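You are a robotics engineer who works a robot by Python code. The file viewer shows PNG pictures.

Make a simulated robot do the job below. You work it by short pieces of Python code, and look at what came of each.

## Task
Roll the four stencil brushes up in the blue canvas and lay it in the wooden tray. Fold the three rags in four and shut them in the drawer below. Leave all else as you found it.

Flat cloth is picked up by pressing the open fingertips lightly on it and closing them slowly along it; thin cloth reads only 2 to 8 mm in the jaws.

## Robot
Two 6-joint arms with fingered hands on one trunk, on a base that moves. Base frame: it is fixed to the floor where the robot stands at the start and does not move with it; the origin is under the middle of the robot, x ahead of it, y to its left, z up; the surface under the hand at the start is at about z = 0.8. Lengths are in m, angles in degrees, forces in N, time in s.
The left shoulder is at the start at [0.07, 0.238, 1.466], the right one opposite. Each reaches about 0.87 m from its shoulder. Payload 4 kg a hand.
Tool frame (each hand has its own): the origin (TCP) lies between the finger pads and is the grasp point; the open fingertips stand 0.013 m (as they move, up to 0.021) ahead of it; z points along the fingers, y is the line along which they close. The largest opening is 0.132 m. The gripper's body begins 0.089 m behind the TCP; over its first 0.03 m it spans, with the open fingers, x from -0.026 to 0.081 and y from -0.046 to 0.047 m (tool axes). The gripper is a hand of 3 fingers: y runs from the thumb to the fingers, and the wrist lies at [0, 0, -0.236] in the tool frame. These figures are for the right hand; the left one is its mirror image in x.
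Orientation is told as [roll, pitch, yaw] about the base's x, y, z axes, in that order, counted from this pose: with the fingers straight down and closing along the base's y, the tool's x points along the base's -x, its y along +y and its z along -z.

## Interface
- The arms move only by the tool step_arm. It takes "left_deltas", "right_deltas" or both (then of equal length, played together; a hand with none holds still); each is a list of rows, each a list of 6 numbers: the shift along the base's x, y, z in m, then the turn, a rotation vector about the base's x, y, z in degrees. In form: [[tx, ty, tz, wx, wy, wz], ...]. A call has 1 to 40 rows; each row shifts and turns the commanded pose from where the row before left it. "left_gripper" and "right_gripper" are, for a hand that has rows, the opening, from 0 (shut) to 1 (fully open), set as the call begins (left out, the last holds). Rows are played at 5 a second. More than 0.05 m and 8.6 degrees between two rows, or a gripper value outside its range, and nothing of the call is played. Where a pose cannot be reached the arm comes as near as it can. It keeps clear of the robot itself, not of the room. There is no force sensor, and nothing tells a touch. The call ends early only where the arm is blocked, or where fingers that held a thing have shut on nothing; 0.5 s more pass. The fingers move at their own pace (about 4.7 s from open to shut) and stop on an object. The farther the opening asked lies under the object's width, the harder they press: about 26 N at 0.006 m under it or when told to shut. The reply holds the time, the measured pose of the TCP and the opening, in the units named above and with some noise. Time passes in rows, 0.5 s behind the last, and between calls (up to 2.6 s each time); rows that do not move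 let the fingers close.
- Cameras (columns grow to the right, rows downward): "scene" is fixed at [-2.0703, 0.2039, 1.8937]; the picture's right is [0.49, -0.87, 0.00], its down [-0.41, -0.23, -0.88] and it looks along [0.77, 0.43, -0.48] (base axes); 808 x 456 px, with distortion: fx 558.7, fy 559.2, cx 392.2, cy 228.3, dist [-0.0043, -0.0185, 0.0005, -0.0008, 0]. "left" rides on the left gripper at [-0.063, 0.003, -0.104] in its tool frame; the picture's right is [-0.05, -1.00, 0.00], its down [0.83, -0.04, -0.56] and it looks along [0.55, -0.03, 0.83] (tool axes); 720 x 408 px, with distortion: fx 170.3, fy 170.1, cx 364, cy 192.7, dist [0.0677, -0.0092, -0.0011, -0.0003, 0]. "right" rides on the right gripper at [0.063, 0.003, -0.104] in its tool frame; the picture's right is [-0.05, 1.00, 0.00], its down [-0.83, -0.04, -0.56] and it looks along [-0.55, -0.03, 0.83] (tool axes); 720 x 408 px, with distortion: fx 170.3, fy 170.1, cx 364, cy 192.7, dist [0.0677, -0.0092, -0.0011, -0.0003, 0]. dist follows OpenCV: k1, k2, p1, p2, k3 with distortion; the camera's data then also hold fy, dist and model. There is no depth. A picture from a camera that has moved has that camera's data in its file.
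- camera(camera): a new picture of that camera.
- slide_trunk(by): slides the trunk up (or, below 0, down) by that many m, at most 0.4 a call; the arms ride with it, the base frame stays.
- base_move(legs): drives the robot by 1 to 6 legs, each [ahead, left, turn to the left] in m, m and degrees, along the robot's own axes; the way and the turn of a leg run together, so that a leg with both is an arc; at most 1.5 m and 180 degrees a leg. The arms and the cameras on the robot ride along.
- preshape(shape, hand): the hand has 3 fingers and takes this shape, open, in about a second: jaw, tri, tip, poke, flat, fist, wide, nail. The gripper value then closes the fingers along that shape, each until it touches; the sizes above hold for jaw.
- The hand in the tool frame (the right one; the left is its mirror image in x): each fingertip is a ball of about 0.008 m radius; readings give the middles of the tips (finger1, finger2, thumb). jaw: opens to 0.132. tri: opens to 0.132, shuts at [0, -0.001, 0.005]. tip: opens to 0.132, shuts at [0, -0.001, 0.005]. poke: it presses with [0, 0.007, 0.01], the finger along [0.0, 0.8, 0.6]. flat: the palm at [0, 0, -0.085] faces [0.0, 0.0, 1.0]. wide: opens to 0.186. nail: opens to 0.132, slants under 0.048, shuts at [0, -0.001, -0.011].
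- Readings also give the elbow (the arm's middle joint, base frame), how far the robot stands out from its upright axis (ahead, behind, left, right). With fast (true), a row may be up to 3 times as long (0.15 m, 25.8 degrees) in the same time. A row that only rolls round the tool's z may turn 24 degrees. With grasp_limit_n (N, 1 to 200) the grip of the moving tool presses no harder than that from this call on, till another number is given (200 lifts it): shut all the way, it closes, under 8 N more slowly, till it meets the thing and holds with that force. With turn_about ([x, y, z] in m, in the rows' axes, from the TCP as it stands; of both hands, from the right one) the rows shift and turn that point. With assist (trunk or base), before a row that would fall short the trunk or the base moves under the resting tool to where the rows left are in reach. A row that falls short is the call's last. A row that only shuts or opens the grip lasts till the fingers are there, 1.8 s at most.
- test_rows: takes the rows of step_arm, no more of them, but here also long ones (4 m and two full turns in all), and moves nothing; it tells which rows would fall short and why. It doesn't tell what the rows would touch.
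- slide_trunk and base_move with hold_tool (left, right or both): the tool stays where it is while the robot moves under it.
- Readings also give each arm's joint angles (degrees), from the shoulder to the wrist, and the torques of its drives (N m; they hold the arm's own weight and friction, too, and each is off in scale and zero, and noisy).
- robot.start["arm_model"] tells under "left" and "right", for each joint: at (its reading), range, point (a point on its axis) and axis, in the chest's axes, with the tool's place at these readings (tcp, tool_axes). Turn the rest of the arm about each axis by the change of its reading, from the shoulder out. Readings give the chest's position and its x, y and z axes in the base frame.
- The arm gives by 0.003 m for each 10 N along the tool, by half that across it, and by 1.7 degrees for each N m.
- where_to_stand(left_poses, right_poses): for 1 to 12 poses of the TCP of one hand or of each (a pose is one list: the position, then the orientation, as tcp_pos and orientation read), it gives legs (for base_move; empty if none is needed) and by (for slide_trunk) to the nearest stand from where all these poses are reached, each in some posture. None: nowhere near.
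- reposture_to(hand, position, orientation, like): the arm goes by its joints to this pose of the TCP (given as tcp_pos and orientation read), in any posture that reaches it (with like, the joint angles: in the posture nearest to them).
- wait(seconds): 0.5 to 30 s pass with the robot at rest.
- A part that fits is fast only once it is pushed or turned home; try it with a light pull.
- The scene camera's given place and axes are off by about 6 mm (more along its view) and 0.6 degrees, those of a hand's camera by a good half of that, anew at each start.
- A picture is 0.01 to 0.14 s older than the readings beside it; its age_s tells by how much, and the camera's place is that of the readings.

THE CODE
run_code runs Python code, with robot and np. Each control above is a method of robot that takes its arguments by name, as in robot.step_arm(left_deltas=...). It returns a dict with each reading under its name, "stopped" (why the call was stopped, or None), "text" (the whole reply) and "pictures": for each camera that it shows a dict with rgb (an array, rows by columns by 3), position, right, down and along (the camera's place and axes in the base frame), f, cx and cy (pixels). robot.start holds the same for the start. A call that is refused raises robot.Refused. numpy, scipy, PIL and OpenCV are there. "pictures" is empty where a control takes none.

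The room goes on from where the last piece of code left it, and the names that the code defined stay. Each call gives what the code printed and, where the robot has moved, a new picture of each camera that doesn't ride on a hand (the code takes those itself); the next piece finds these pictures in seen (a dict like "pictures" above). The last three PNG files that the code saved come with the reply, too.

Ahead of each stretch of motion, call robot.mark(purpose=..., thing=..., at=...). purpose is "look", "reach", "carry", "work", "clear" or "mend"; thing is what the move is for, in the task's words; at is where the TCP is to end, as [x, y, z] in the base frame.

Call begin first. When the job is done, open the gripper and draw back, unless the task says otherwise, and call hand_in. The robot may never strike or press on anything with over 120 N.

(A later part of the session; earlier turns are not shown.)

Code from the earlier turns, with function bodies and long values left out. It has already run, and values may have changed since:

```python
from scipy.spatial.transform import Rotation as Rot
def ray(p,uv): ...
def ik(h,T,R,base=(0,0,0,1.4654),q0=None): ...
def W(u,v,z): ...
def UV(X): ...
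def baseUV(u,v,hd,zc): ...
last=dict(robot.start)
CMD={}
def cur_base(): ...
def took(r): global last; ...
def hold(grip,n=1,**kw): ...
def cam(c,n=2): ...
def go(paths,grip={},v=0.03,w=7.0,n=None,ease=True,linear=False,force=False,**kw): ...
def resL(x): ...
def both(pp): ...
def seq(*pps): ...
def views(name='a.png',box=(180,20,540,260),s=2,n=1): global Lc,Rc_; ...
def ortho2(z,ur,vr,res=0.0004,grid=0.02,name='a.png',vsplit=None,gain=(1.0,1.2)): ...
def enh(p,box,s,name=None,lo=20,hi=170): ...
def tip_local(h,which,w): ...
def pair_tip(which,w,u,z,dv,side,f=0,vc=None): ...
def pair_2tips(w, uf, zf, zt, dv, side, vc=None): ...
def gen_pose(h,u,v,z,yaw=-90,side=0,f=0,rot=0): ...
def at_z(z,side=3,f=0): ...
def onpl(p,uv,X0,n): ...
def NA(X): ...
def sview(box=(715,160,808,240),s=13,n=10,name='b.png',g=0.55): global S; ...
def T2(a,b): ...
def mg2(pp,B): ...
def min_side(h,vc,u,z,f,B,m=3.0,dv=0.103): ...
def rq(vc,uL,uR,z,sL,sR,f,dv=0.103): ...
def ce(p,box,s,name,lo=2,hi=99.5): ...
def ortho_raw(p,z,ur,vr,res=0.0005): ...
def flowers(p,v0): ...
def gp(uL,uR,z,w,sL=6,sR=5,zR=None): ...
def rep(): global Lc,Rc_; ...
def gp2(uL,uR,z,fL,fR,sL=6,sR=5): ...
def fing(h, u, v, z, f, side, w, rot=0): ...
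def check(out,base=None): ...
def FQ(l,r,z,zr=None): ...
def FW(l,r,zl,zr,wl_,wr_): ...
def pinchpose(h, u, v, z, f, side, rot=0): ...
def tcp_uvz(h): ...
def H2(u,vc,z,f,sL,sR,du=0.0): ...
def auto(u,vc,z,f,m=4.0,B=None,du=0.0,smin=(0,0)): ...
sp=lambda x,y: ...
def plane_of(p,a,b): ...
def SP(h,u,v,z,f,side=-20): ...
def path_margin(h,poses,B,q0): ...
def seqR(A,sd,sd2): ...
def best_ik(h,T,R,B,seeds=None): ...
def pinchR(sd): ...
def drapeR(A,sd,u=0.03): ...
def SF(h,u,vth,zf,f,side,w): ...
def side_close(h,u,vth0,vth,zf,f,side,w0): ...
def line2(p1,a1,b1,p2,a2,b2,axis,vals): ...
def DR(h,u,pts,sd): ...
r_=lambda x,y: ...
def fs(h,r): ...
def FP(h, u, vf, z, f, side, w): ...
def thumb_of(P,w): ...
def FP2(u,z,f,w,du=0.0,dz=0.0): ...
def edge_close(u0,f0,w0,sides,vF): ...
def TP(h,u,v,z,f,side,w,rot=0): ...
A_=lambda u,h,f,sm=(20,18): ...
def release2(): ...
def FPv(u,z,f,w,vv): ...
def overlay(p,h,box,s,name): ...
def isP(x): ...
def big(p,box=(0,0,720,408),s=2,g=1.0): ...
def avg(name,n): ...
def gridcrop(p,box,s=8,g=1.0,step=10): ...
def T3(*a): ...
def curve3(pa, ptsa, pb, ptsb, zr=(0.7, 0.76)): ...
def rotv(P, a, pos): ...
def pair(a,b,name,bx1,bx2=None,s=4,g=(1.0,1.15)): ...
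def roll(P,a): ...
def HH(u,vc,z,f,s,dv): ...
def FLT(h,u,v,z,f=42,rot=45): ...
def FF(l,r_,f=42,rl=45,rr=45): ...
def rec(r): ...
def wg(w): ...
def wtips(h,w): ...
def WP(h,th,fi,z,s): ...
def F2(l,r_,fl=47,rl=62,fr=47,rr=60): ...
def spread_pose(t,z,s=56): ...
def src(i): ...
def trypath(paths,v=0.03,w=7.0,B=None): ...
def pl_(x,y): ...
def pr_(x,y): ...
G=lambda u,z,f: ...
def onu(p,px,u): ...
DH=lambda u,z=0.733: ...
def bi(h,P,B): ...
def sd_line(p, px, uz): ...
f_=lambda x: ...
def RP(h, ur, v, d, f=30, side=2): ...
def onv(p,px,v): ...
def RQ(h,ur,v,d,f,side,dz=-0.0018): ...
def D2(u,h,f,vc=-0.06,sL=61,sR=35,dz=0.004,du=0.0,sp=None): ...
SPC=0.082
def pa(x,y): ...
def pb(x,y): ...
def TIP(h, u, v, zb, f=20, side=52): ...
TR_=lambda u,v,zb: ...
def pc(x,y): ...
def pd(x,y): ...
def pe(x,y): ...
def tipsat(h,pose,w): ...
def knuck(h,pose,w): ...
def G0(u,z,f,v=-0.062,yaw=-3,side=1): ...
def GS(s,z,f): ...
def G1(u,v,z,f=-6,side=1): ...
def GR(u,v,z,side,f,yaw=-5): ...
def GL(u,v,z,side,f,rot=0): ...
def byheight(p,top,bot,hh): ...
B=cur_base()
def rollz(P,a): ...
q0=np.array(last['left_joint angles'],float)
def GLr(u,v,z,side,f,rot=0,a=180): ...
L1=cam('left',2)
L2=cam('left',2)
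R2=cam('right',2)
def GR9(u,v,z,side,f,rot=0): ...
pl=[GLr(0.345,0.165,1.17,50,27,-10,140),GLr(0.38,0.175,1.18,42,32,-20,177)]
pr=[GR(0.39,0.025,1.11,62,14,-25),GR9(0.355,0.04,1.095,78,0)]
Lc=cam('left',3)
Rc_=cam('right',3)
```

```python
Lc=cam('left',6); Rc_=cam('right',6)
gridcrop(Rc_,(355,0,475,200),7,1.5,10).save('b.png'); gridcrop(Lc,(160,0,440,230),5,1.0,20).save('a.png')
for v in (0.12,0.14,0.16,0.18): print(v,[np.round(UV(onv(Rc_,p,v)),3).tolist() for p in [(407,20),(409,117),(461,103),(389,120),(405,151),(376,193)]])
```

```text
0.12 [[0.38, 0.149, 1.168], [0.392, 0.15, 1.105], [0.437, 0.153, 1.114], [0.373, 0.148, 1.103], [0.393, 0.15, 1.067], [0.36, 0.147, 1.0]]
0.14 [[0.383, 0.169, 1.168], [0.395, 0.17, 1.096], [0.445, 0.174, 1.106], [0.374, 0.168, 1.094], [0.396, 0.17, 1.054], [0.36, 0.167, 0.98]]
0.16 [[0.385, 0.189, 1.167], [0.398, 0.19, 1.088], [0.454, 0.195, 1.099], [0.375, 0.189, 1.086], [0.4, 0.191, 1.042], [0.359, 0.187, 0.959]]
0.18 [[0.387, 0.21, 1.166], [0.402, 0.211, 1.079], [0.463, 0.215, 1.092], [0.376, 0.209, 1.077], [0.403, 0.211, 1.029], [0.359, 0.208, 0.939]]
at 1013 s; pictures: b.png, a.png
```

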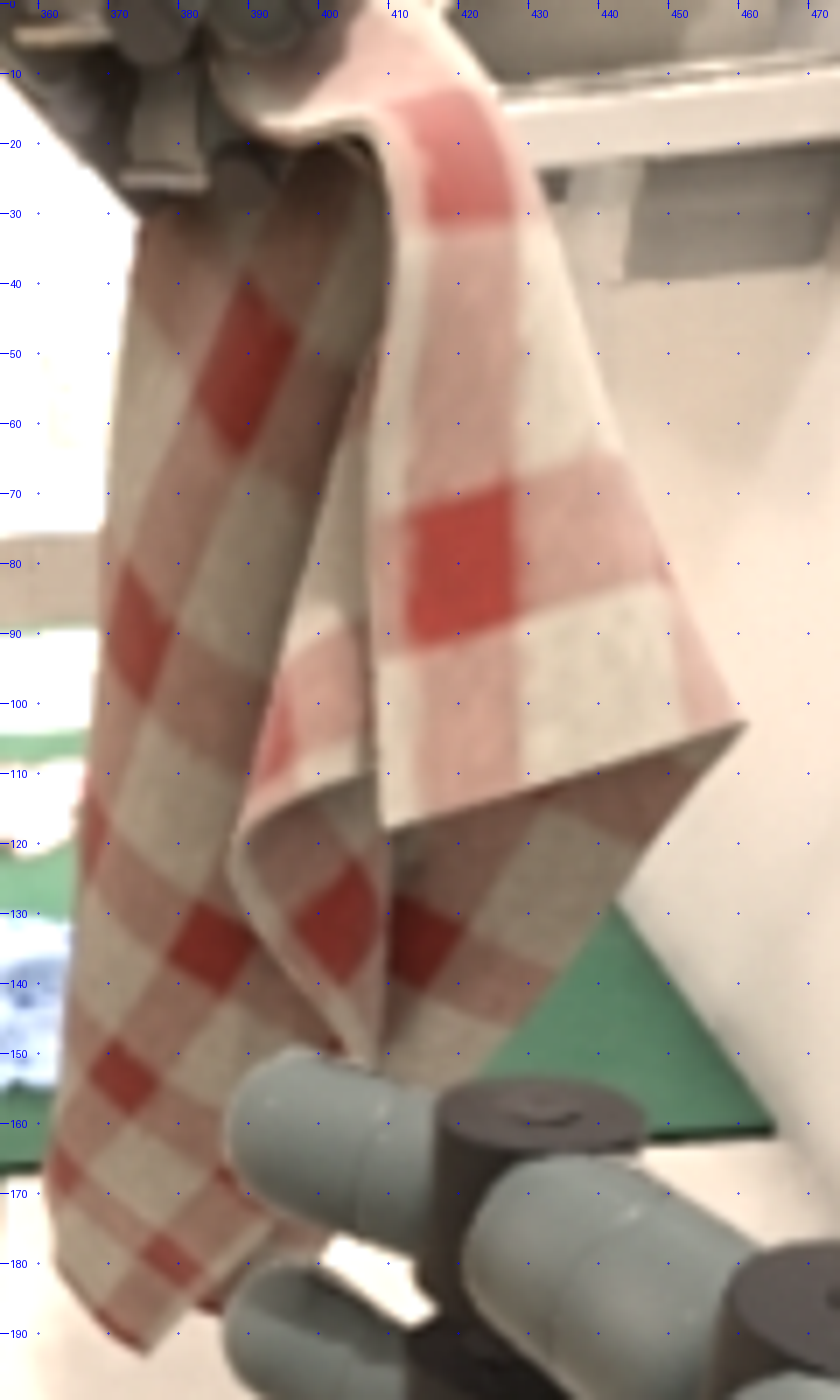

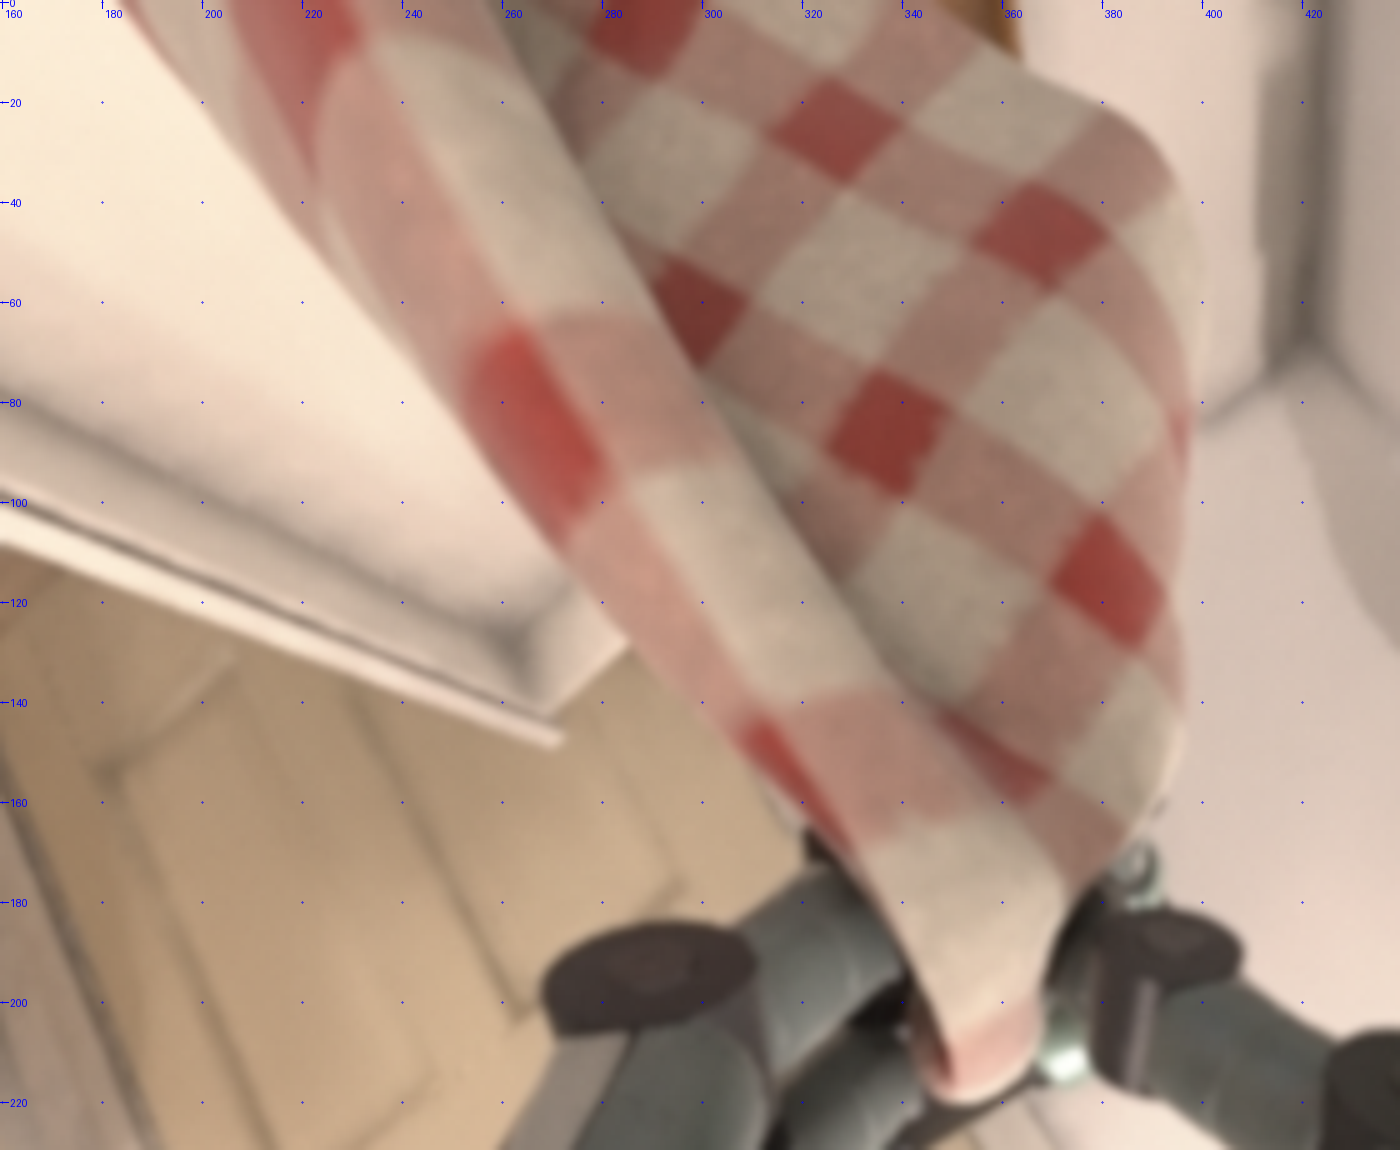

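```python
print(last['trunk travel left (down, up)'])
def q7roll(P,B,h='left'):
    m=bi(h,P,B); return m
for zc in (1.40,1.48,1.55):
  B=baseUV(-0.2423,0.117,-0.5,zc); print('chest',zc)
  for (u,v,z,side,f,rot) in [(0.27,0.175,1.06,33,5,0),(0.33,0.175,1.10,33,0,0),(0.33,0.175,1.10,35,10,0),(0.33,0.17,1.10,35,0,-10)]:
    print('L',u,v,z,side,f,rot,bi('left',GL(u,v,z,side,f,rot),B),'R',bi('right',GR9(u,v-0.012,z-0.09,80,0),B))
```

```text
[-0.846, 0.094]
chest 1.4
L 0.27 0.175 1.06 33 5 0 (0.3, [20, -9, 0, 102, 26, -113, 14]) R (6.2, [21, -6, 0, 55, 75, -85, -13])
L 0.33 0.175 1.1 33 0 0 (0.3, [36, -7, 0, 84, 30, -115, 19]) R (11.4, [34, -6, 0, 42, 76, -84, -13])
L 0.33 0.175 1.1 35 10 0 (5.9, [30, -7, 0, 93, 30, -109, 14]) R (11.4, [34, -6, 0, 42, 76, -84, -13])
L 0.33 0.17 1.1 35 0 -10 (-99.0, None) R (11.8, [34, -5, 0, 43, 77, -84, -13])
chest 1.48
L 0.27 0.175 1.06 33 5 0 (1.5, [16, -8, 0, 93, 26, -102, 8]) R (-99.0, None)
L 0.33 0.175 1.1 33 0 0 (7.1, [31, -6, 0, 77, 29, -105, 12]) R (-99.0, None)
L 0.33 0.175 1.1 35 10 0 (5.1, [25, -6, 0, 86, 29, -99, 7]) R (-99.0, None)
L 0.33 0.17 1.1 35 0 -10 (8.4, [36, -6, 0, 69, 32, -107, 3]) R (-99.0, None)
chest 1.55
L 0.27 0.175 1.06 33 5 0 (2.6, [14, -7, 0, 83, 26, -91, 2]) R (-99.0, None)
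L 0.33 0.175 1.1 33 0 0 (7.2, [29, -6, 0, 68, 28, -95, 6]) R (-99.0, None)
L 0.33 0.175 1.1 35 10 0 (5.0, [22, -5, 0, 77, 30, -89, 1]) R (-99.0, None)
L 0.33 0.17 1.1 35 0 -10 (9.2, [35, -5, 0, 58, 31, -97, -4]) R (-99.0, None)
at 1013 s; pictures: none, as the robot has not moved
```

```python
pl=[GLr(0.335,0.182,1.11,35,9,0,153)]; pr=[GR9(0.32,0.055,1.035,80,0)]
go({'left':pl,'right':pr},v=0.015,w=5)
took(robot.wait(seconds=1.0))
Lc=cam('left',4); Rc_=cam('right',4)
gridcrop(Rc_,(320,0,460,220),6,1.4,10).save('b.png'); gridcrop(Lc,(180,0,500,240),4,1.0,20).save('a.png')
```

```text
check left rows 8 min margin 3.4 at 5 worst err 0.0001 q end [  32.   -5.    0.   92.   32. -110.  168.]
check right rows 8 min margin 20.2 at 0 worst err 0.0001 q end [ 29.   6.   0.  54.  85. -93.  -6.]
t 1015.1 stopped None base [-0.2328, 0.1348, -4.8] chest z 1.4001
left uvz [0.3354 0.1819 1.1101] err mm [ 0.4 -0.1  0.1] rot err [-0.   0.1 -0.3] w 0.0 q [33.0, -5.9, 0.0, 91.5, 31.9, -110.7, 168.2] tq [14.61, -1.71, 0.33, 5.22, 0.44, 0.21, 0.05]
right uvz [0.321  0.0549 1.0346] err mm [ 1.  -0.1 -0.4] rot err [ 0.1  0.1 -0.1] w 0.0344 q [29.6, 6.1, 0.0, 54.7, 85.0, -92.7, -6.3] tq [15.09, 1.2, -0.11, 6.62, 0.83, -0.16, 0.07]
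at 1017 s; pictures: scene, b.png, a.png
```

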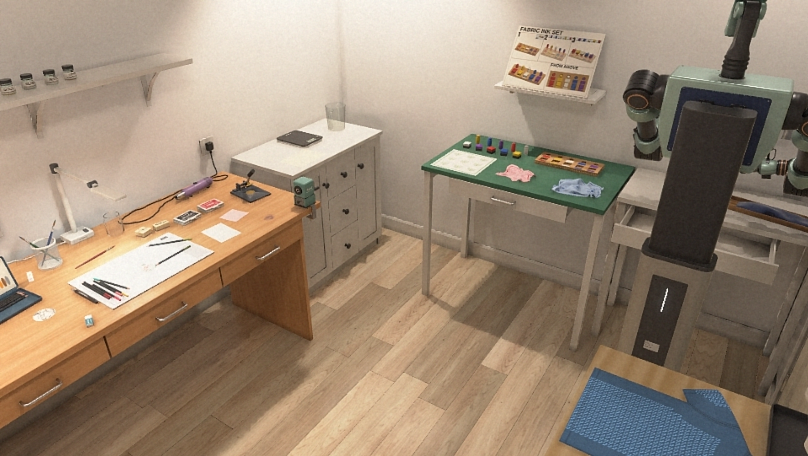

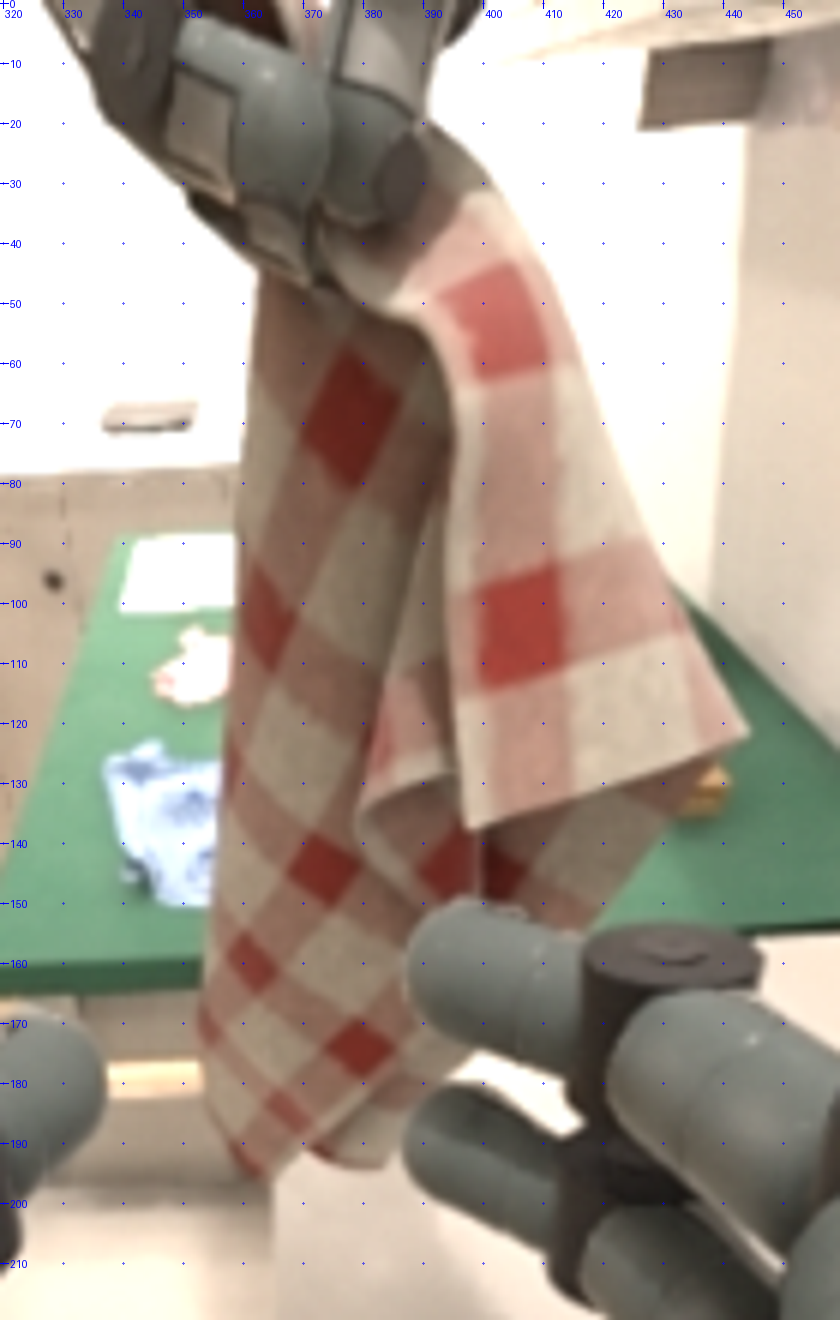

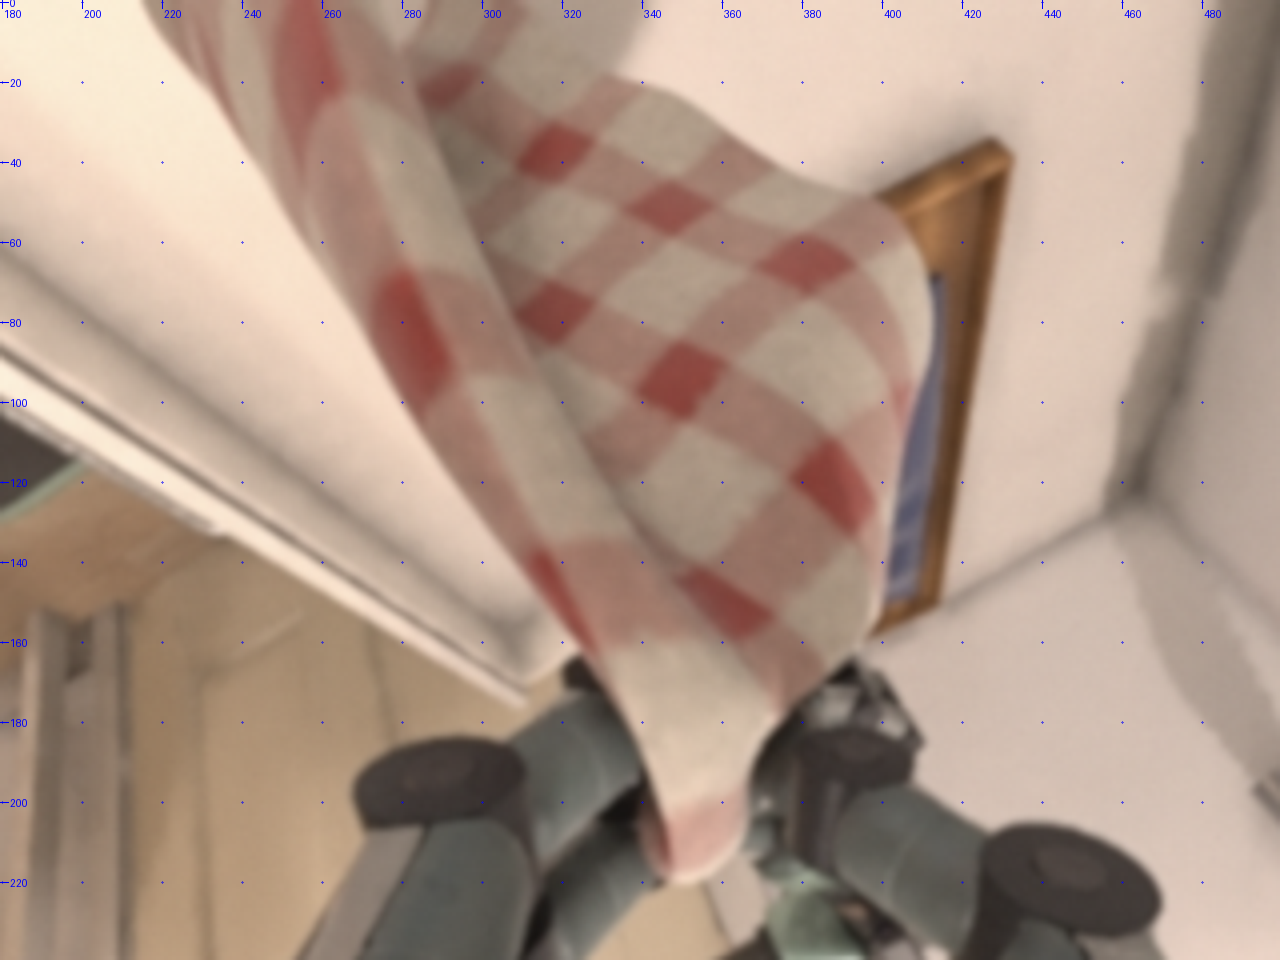

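```python
B=cur_base()
def GRr(u,v,z,side,f,rot=0,a=0): return rollz(GR9(u,v,z,side,f,rot),a)
for (u,v,z,side,f,rot) in [(0.36,0.18,1.33,40,35,0),(0.36,0.18,1.33,42,40,-10),(0.34,0.18,1.32,45,40,-15),(0.38,0.18,1.33,42,35,-10),(0.36,0.17,1.33,50,35,-10)]:
    print('L',u,v,z,side,f,rot,bi('left',GL(u,v,z,side,f,rot),B))
for (u,v,z,side,f) in [(0.35,0.16,1.05,90,0),(0.35,0.16,1.05,100,0),(0.33,0.16,1.05,100,0),(0.33,0.06,1.05,95,0),(0.33,0.16,1.04,95,0)]:
    print('R',u,v,z,side,f,bi('right',GR9(u,v,z,side,f),B))
q0=np.array(last['right_joint angles'],float)
for a in (30,-30):
    P=rollz(CMD['right'],a); q,e=ik('right',P[0],P[1],B,q0); print(a,np.round(q),'camera side',np.round(UV(P[1][:,0]),2))
```

```text
L 0.36 0.18 1.33 40 35 0 (3.0, [48, -4, 0, 105, 39, -112, 19])
L 0.36 0.18 1.33 42 40 -10 (7.4, [48, 1, 0, 101, 52, -108, 10])
L 0.34 0.18 1.32 45 40 -15 (7.6, [46, 4, 0, 101, 61, -107, 7])
L 0.38 0.18 1.33 42 35 -10 (6.1, [53, 1, 0, 93, 51, -109, 10])
L 0.36 0.17 1.33 50 35 -10 (8.6, [50, 2, 0, 94, 61, -106, 11])
R 0.35 0.16 1.05 90 0 (14.5, [42, -5, 0, 28, 88, -86, -20])
R 0.35 0.16 1.05 100 0 (-99.0, None)
R 0.33 0.16 1.05 100 0 (8.7, [47, -5, 0, 11, 97, -91, -33])
R 0.33 0.06 1.05 95 0 (18.9, [37, 5, 0, 32, 97, -96, -20])
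R 0.33 0.16 1.04 95 0 (13.9, [40, -5, 0, 27, 92, -88, -24])
30 [ 29.   6.   0.  54.  85. -93.  24.] camera side [0.5  0.15 0.85]
-30 [ 29.   6.   0.  54.  85. -93. -36.] camera side [-0.5   0.15  0.85]
at 1017 s; pictures: none, as the robot has not moved
```

```python
pl=[GLr(0.343,0.182,1.22,40,24,-6,112),GLr(0.35,0.18,1.325,44,38,-12,70)]
pr=[GRr(0.325,0.055,1.045,86,0,0,88),GRr(0.33,0.06,1.055,92,0,0,176)]
go({'left':pl,'right':pr},v=0.02,w=8)
took(robot.wait(seconds=1.2))
Lc=cam('left',4); Rc_=cam('right',4)
gridcrop(Rc_,(260,60,460,300),5,1.3,10).save('b.png'); big(Lc,(100,0,620,330),2.5).save('a.png')
print(UV(Lc['position']),UV(Rc_['position']))
```

```text
check left rows 25 min margin 3.4 at 7 worst err 0.0001 q end [  48.    2.    0.  100.   57. -108.   80.]
check right rows 25 min margin 10.6 at 24 worst err 0.0001 q end [ 35.   5.   0.  40.  95. -95. 161.]
t 1022.5 stopped None base [-0.2328, 0.1348, -4.8] chest z 1.4001
left uvz [0.35   0.1802 1.3248] err mm [-0.   0.2 -0.2] rot err [-0.  -0.1  0.1] w 0.0 q [47.9, 1.8, 0.0, 100.3, 56.3, -108.6, 80.3] tq [15.7, -0.25, 0.31, 3.92, 0.41, 0.53, 0.11]
right uvz [0.3301 0.0603 1.0557] err mm [0.1 0.3 0.7] rot err [ 0.2 -0.3  0.4] w 0.0344 q [34.9, 5.3, 0.0, 40.7, 95.4, -95.3, 161.3] tq [15.58, 0.89, -0.13, 6.3, 0.96, -0.18, 0.05]
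[0.357  0.2379 1.4302] [ 0.3301 -0.0412  0.9914]
at 1024 s; pictures: scene, b.png, a.png
```

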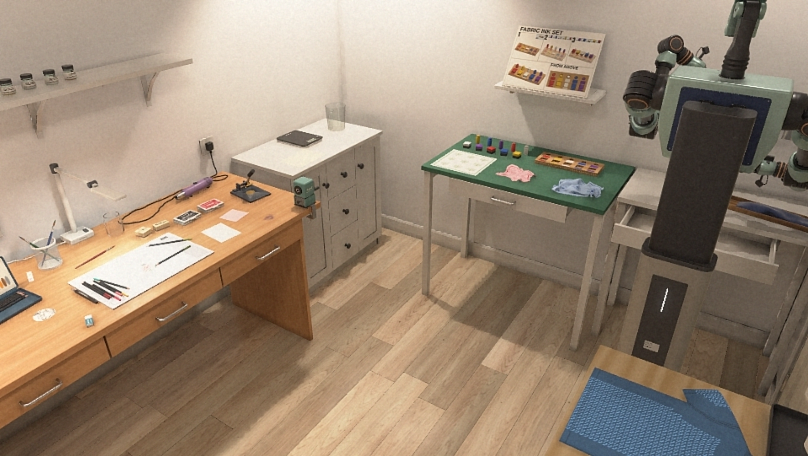

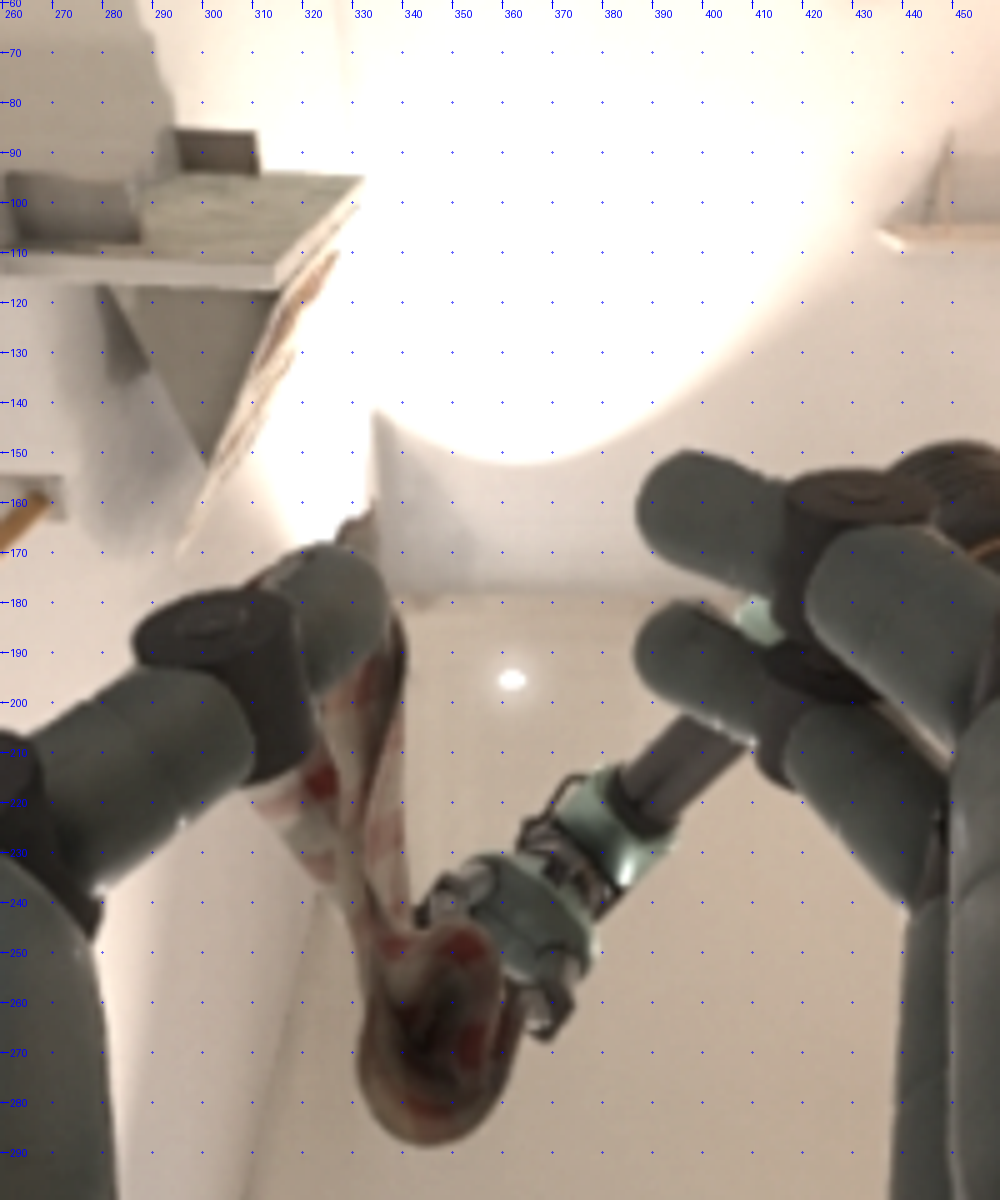

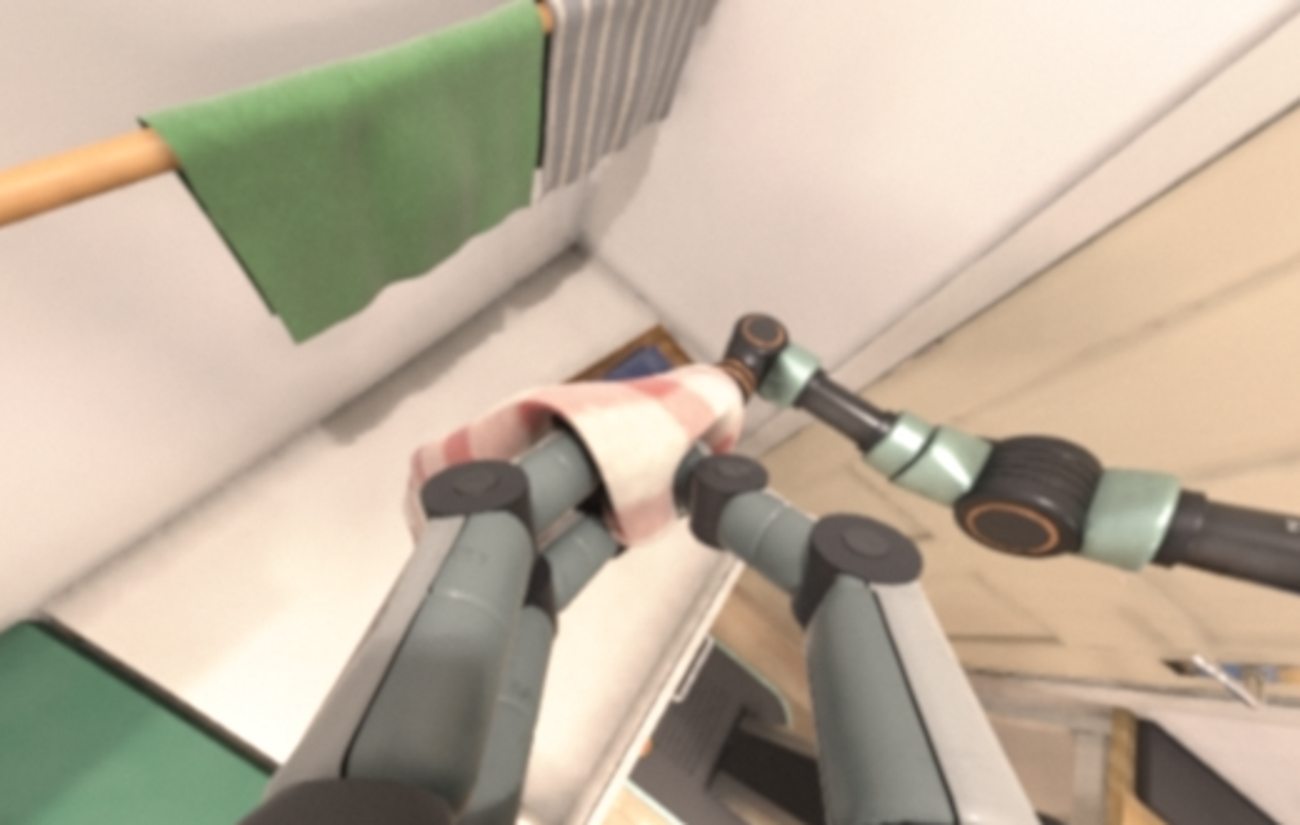

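```python
for v in (0.15,0.17,0.19): print(v,[np.round(onv(Rc_,p,v),3).tolist() for p in [(334,160),(309,176),(340,190),(330,225),(345,288)]])
gridcrop(Rc_,(290,140,370,250),10,1.5,10).save('b.png')
```

```text
0.15 [[0.364, 0.15, 1.082], [0.398, 0.15, 1.105], [0.359, 0.15, 1.126], [0.379, 0.15, 1.195], [0.363, 0.15, 1.398]]
0.17 [[0.367, 0.17, 1.091], [0.405, 0.17, 1.117], [0.362, 0.17, 1.14], [0.384, 0.17, 1.217], [0.367, 0.17, 1.441]]
0.19 [[0.371, 0.19, 1.101], [0.412, 0.19, 1.129], [0.366, 0.19, 1.154], [0.39, 0.19, 1.238], [0.37, 0.19, 1.483]]
at 1024 s; pictures: b.png
```

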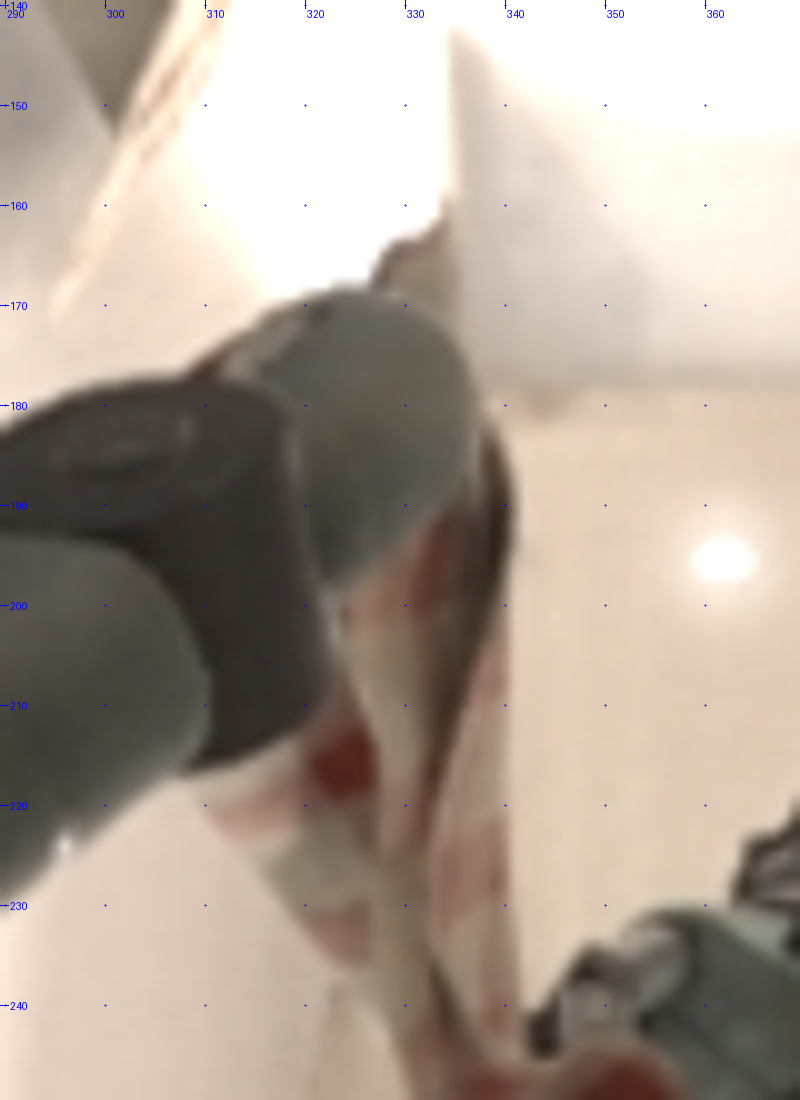

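```python
Ra=Rc_
go({'right':[GRr(0.362,0.10,1.105,92,0,0,168)]},v=0.015,w=5)
Rc_=cam('right',5)
gridcrop(Rc_,(290,90,420,260),7,1.5,10).save('b.png')
```

```text
check right rows 7 min margin 10.6 at 0 worst err 0.0001 q end [ 40.   1.   0.  42.  93. -92. 160.]
t 1025.7 stopped None base [-0.2328, 0.1348, -4.8] chest z 1.4001
right uvz [0.3625 0.1    1.1057] err mm [ 0.5 -0.   0.7] rot err [ 0.3  0.1 -0.2] w 0.0344 q [39.3, 1.4, 0.0, 42.9, 93.1, -91.6, 160.2] tq [16.59, -0.31, -0.14, 6.62, 0.89, -0.07, 0.06]
at 1026 s; pictures: scene, b.png
```

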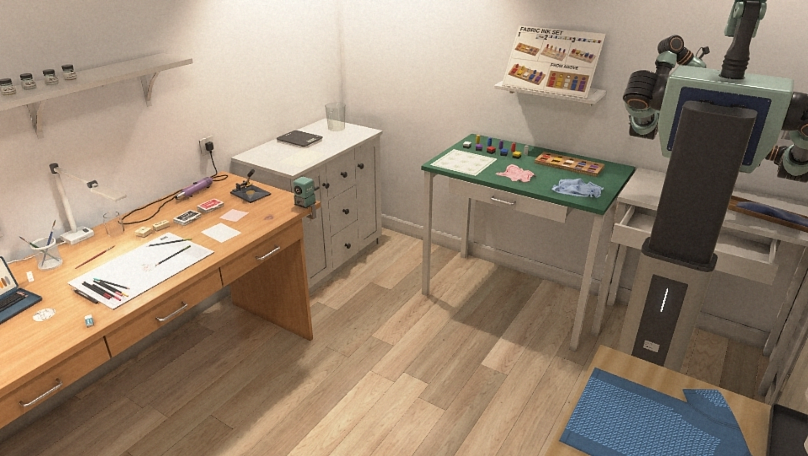

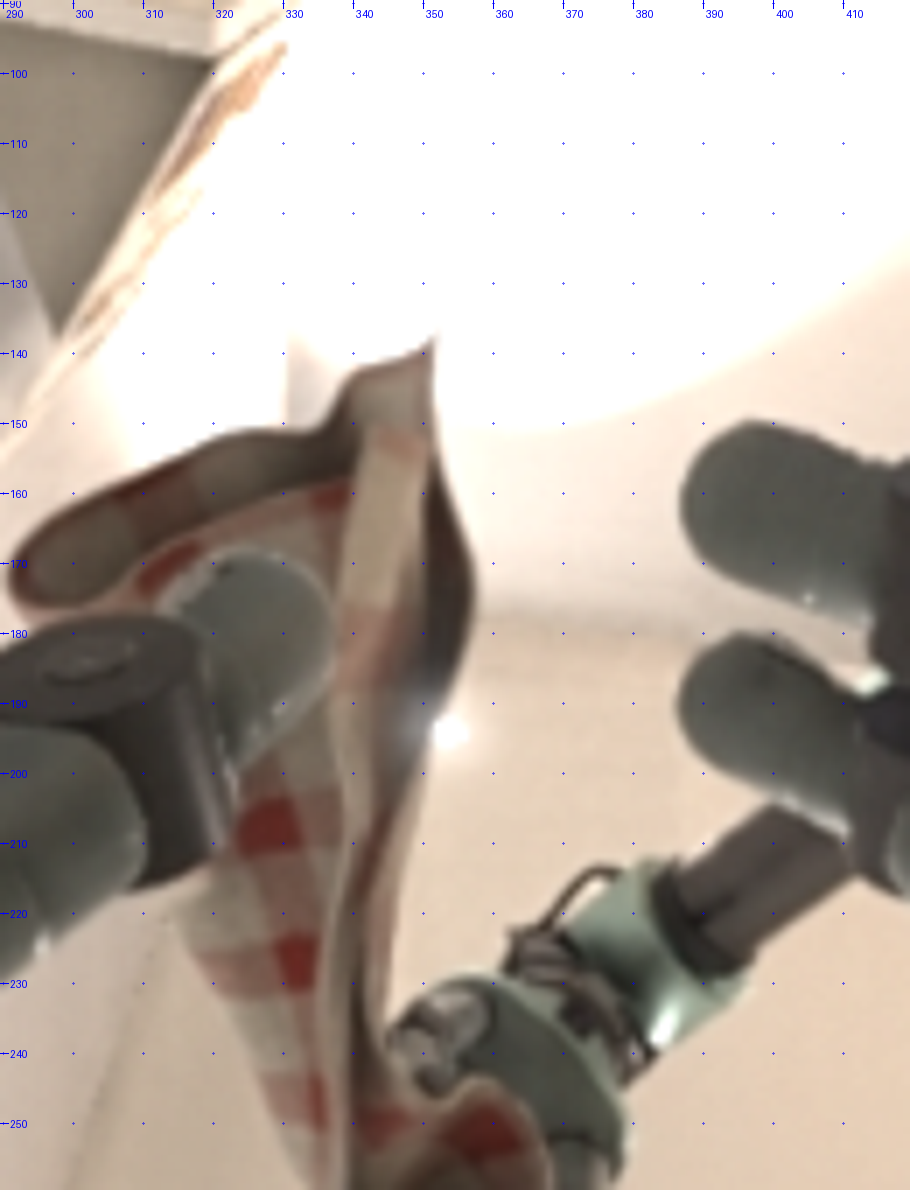

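```python
print(T3((Ra,(334.5,159.5)),(Rc_,(351.5,138))))
print(T3((Ra,(328,165)),(Rc_,(340,143))))
print(T3((Ra,(340.5,190)),(Rc_,(357,172))))
print(T3((Ra,(323.5,216)),(Rc_,(328,208))))
print(T3((Ra,(329,221)),(Rc_,(340,214))))
gridcrop(Rc_,(325,130,370,200),14,1.8,5).save('b.png')
```

```text
(array([0.3778, 0.2358, 1.122 ]), [[0.2, 0.2], [-0.2, -0.4]])
(array([0.3928, 0.2431, 1.1356]), [[-0.4, -0.4], [0.4, 0.5]])
(array([0.3636, 0.1759, 1.1427]), [[-0.7, -1.0], [0.7, 1.4]])
(array([0.3987, 0.1878, 1.2131]), [[0.1, 0.4], [-0.1, -0.5]])
(array([0.3778, 0.1414, 1.1782]), [[0.1, 0.3], [-0.0, -0.5]])
at 1026 s; pictures: b.png
```

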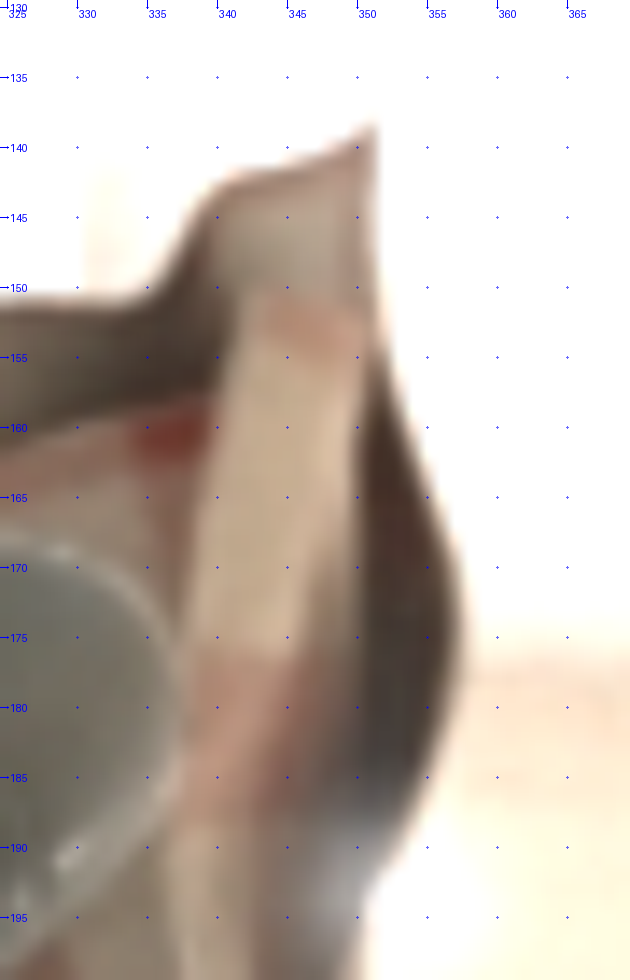

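```python
gridcrop(Rc_,(310,130,370,300),7,1.9,5).save('b.png')
def line3(p,pxs,ds):
    from scipy.optimize import least_squares
    C=p['position']; R=[ray(p,x)/np.linalg.norm(ray(p,x)) for x in pxs]
    def f(t):
        X=[C+t[i]*R[i] for i in range(len(R))]
        r=[np.linalg.norm(X[i+1]-X[i])-ds[i] for i in range(len(ds))]
        d=(X[-1]-X[0])/sum(ds); s=np.r_[0,np.cumsum(ds)]
        for i in range(1,len(R)-1): r+=list(0.5*(X[i]-X[0]-s[i]*d))
        return r
    s=least_squares(f,np.full(len(R),0.2)); return [np.round(UV(C+s.x[i]*R[i]),3).tolist() for i in range(len(R))],round(s.cost**.5,4)
print(line3(Rc_,[(336,160),(328,208),(332,228)],[0.084,0.042]))
print(line3(Rc_,[(346,152),(342,182),(340,214)],[0.042,0.042]))
print(UV(Rc_['position']))
```

```text
([[0.393, 0.204, 1.143], [0.401, 0.201, 1.227], [0.392, 0.198, 1.268]], np.float64(0.003))
([[0.382, 0.218, 1.137], [0.382, 0.188, 1.166], [0.379, 0.158, 1.195]], np.float64(0.0005))
[ 0.3699 -0.0018  1.0419]
at 1026 s; pictures: b.png
```

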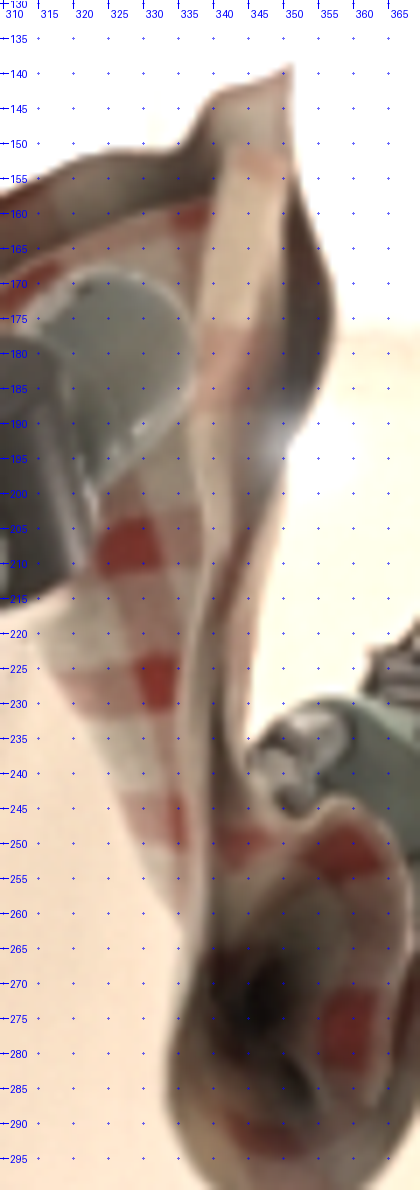

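```python
Rb=Rc_; P0=CMD['left']
sh=W(-0.035,-0.025,0)-W(0,0,0)
go({'left':[(P0[0]+sh,P0[1])]},v=0.008,w=5)
took(robot.wait(seconds=1.0))
Rc_=cam('right',5)
Rbs=dict(Rb); Rbs['position']=Rb['position']+sh
Ras=dict(Ra); Ras['position']=Ra['position']+sh
gridcrop(Rc_,(300,120,420,300),7,1.7,10).save('b.png')
```

```text
check left rows 8 min margin 2.6 at 7 worst err 0.0001 q end [  44.   -3.    0.  109.   53. -112.   84.]
t 1027.8 stopped None base [-0.2328, 0.1348, -4.8] chest z 1.4001
left uvz [0.3153 0.1545 1.3244] err mm [ 0.3 -0.5 -0.6] rot err [-0.1 -0.1  0.1] w 0.0 q [44.3, -3.9, 0.0, 108.7, 51.9, -112.6, 83.5] tq [14.98, -1.12, 0.36, 3.2, 0.36, 0.53, 0.03]
at 1029 s; pictures: scene, b.png
```

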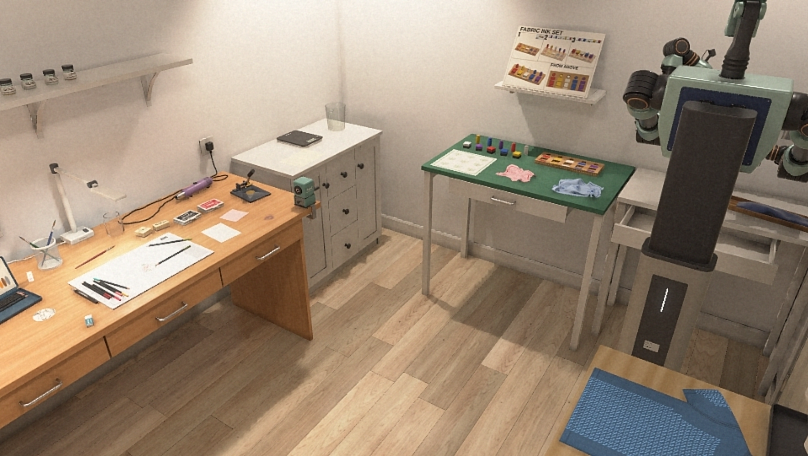

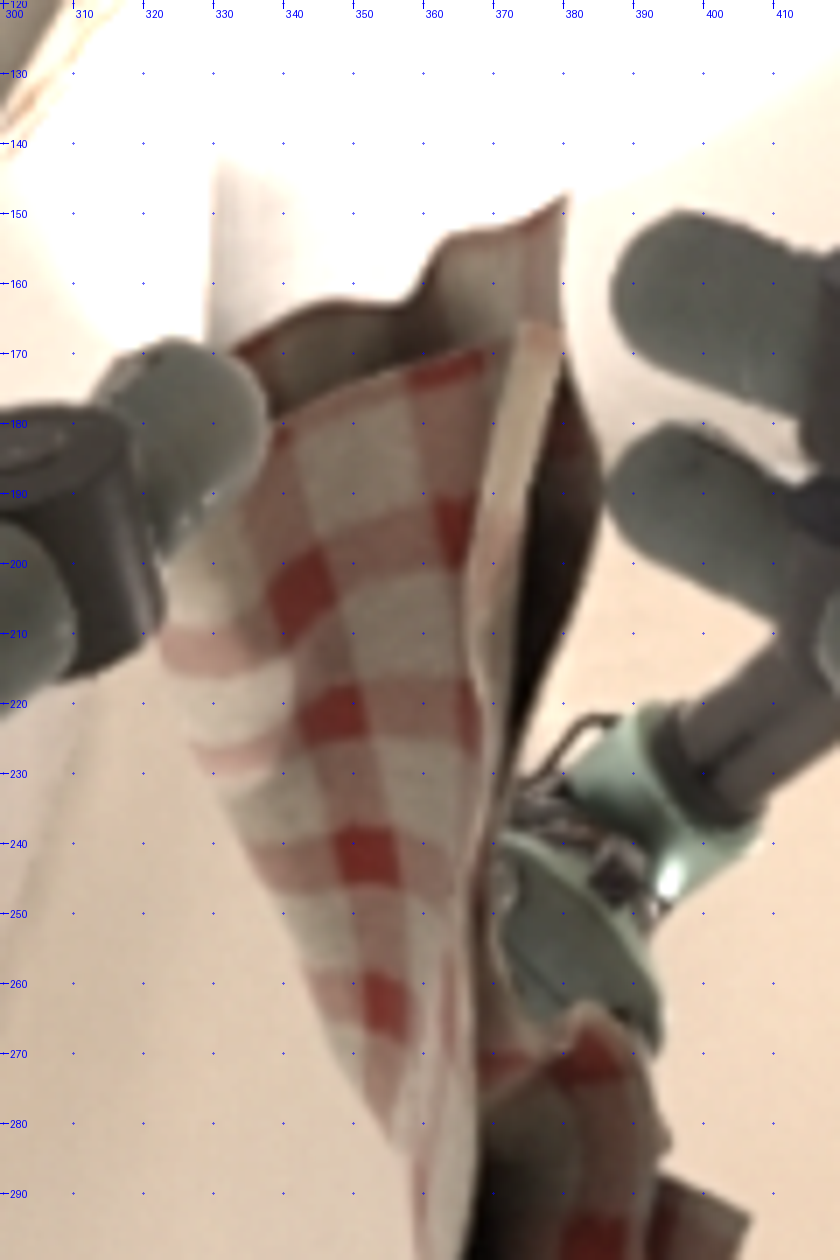

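```python
for nm,a,b in [('long corner',(351.5,138),(380.5,147)),('edge bend',(340,143),(363,153.5)),('short corner',(346,151),(376,166)),('red at edge',(336.5,160),(363,171.5)),('red3',(328,208),(347,221)),('red4',(332,227),(352,242)),('hem band',(341,182),(371,199)),('bulge',(357,172),(385.5,188))]:
    print(nm,T3((Rbs,a),(Rc_,b)))
print(T3((Ras,(334.5,159.5)),(Rbs,(351.5,138)),(Rc_,(380.5,147))))
```

```text
long corner (array([0.3416, 0.1899, 1.1134]), [[0.3, -1.5], [-0.4, 1.6]])
edge bend (array([0.3587, 0.2218, 1.136 ]), [[0.1, -0.2], [-0.1, 0.2]])
short corner (array([0.3457, 0.1628, 1.1225]), [[-0.1, 0.3], [0.1, -0.3]])
red at edge (array([0.3575, 0.1804, 1.1426]), [[0.3, -0.9], [-0.4, 1.0]])
red3 (array([0.3678, 0.1927, 1.2408]), [[0.1, -0.2], [-0.1, 0.2]])
red4 (array([0.356 , 0.1661, 1.257 ]), [[0.1, -0.2], [-0.1, 0.2]])
hem band (array([0.3466, 0.1406, 1.1511]), [[0.1, -0.1], [-0.1, 0.1]])
bulge (array([0.3296, 0.1607, 1.1469]), [[-0.2, 0.4], [0.2, -0.4]])
(array([0.3411, 0.1969, 1.1156]), [[-0.2, 0.3], [0.9, -1.6], [-0.8, 1.3]])
at 1029 s; pictures: none, as the robot has not moved
```

```python
go({'right':[GRr(0.347,0.118,1.135,92,0,0,172),GRr(0.343,0.142,1.148,92,0,0,176),GRr(0.343,0.168,1.149,92,0,0,176)]},{'right':0.046},v=0.01,w=5)
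Rd=Rc_; Rc_=cam('right',5)
gridcrop(Rc_,(290,70,440,260),6,1.7,10).save('b.png')
```

```text
check right rows 12 min margin 0.0 at 4 worst err 0.0268 q end [ 33.  -7.   0.  60.  86. -87. 172.]
Traceback (most recent call last):
  File "code423", line 1, in <module>
    go({'right':[GRr(0.347,0.118,1.135,92,0,0,172),GRr(0.343,0.142,1.148,92,0,0,176),GRr(0.343,0.168,1.149,92,0,0,176)]},{'right':0.046},v=0.01,w=5)
    ~~^^^^^^^^^^^^^^^^^^^^^^^^^^^^^^^^^^^^^^^^^^^^^^^^^^^^^^^^^^^^^^^^^^^^^^^^^^^^^^^^^^^^^^^^^^^^^^^^^^^^^^^^^^^^^^^^^^^^^^^^^^^^^^^^^^^^^^^^^^^^^^
  File "code41", line 22, in go
    out=plan(paths,v,w,n,ease,linear); check(out)
                                       ~~~~~^^^^^
  File "code110", line 10, in check
    if mmin<99: raise RuntimeError('margin too small')
                ^^^^^^^^^^^^^^^^^^^^^^^^^^^^^^^^^^^^^^
RuntimeError: margin too small
at 1029 s; pictures: none, as the robot has not moved
```

```python
go({'right':[GRr(0.347,0.118,1.135,93,0,0,166),GRr(0.343,0.142,1.148,94,0,0,165),GRr(0.343,0.168,1.149,95,0,0,165)]},{'right':0.046},v=0.01,w=5)
Rd=Rc_; Rc_=cam('right',5)
gridcrop(Rc_,(290,70,440,260),6,1.7,10).save('b.png')
```

```text
check right rows 12 min margin 4.7 at 6 worst err 0.0001 q end [ 33.  -7.   0.  58.  89. -87. 166.]
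t 1031.7 stopped None base [-0.2328, 0.1348, -4.8] chest z 1.4001
right uvz [0.3428 0.1684 1.15  ] err mm [-0.2  0.4  1. ] rot err [0.  0.1 0.1] w 0.0459 q [33.2, -6.2, 0.0, 58.7, 89.8, -87.1, 166.7] tq [15.36, -1.44, -0.2, 6.86, 0.9, 0.02, 0.05]
at 1032 s; pictures: scene, b.png
```

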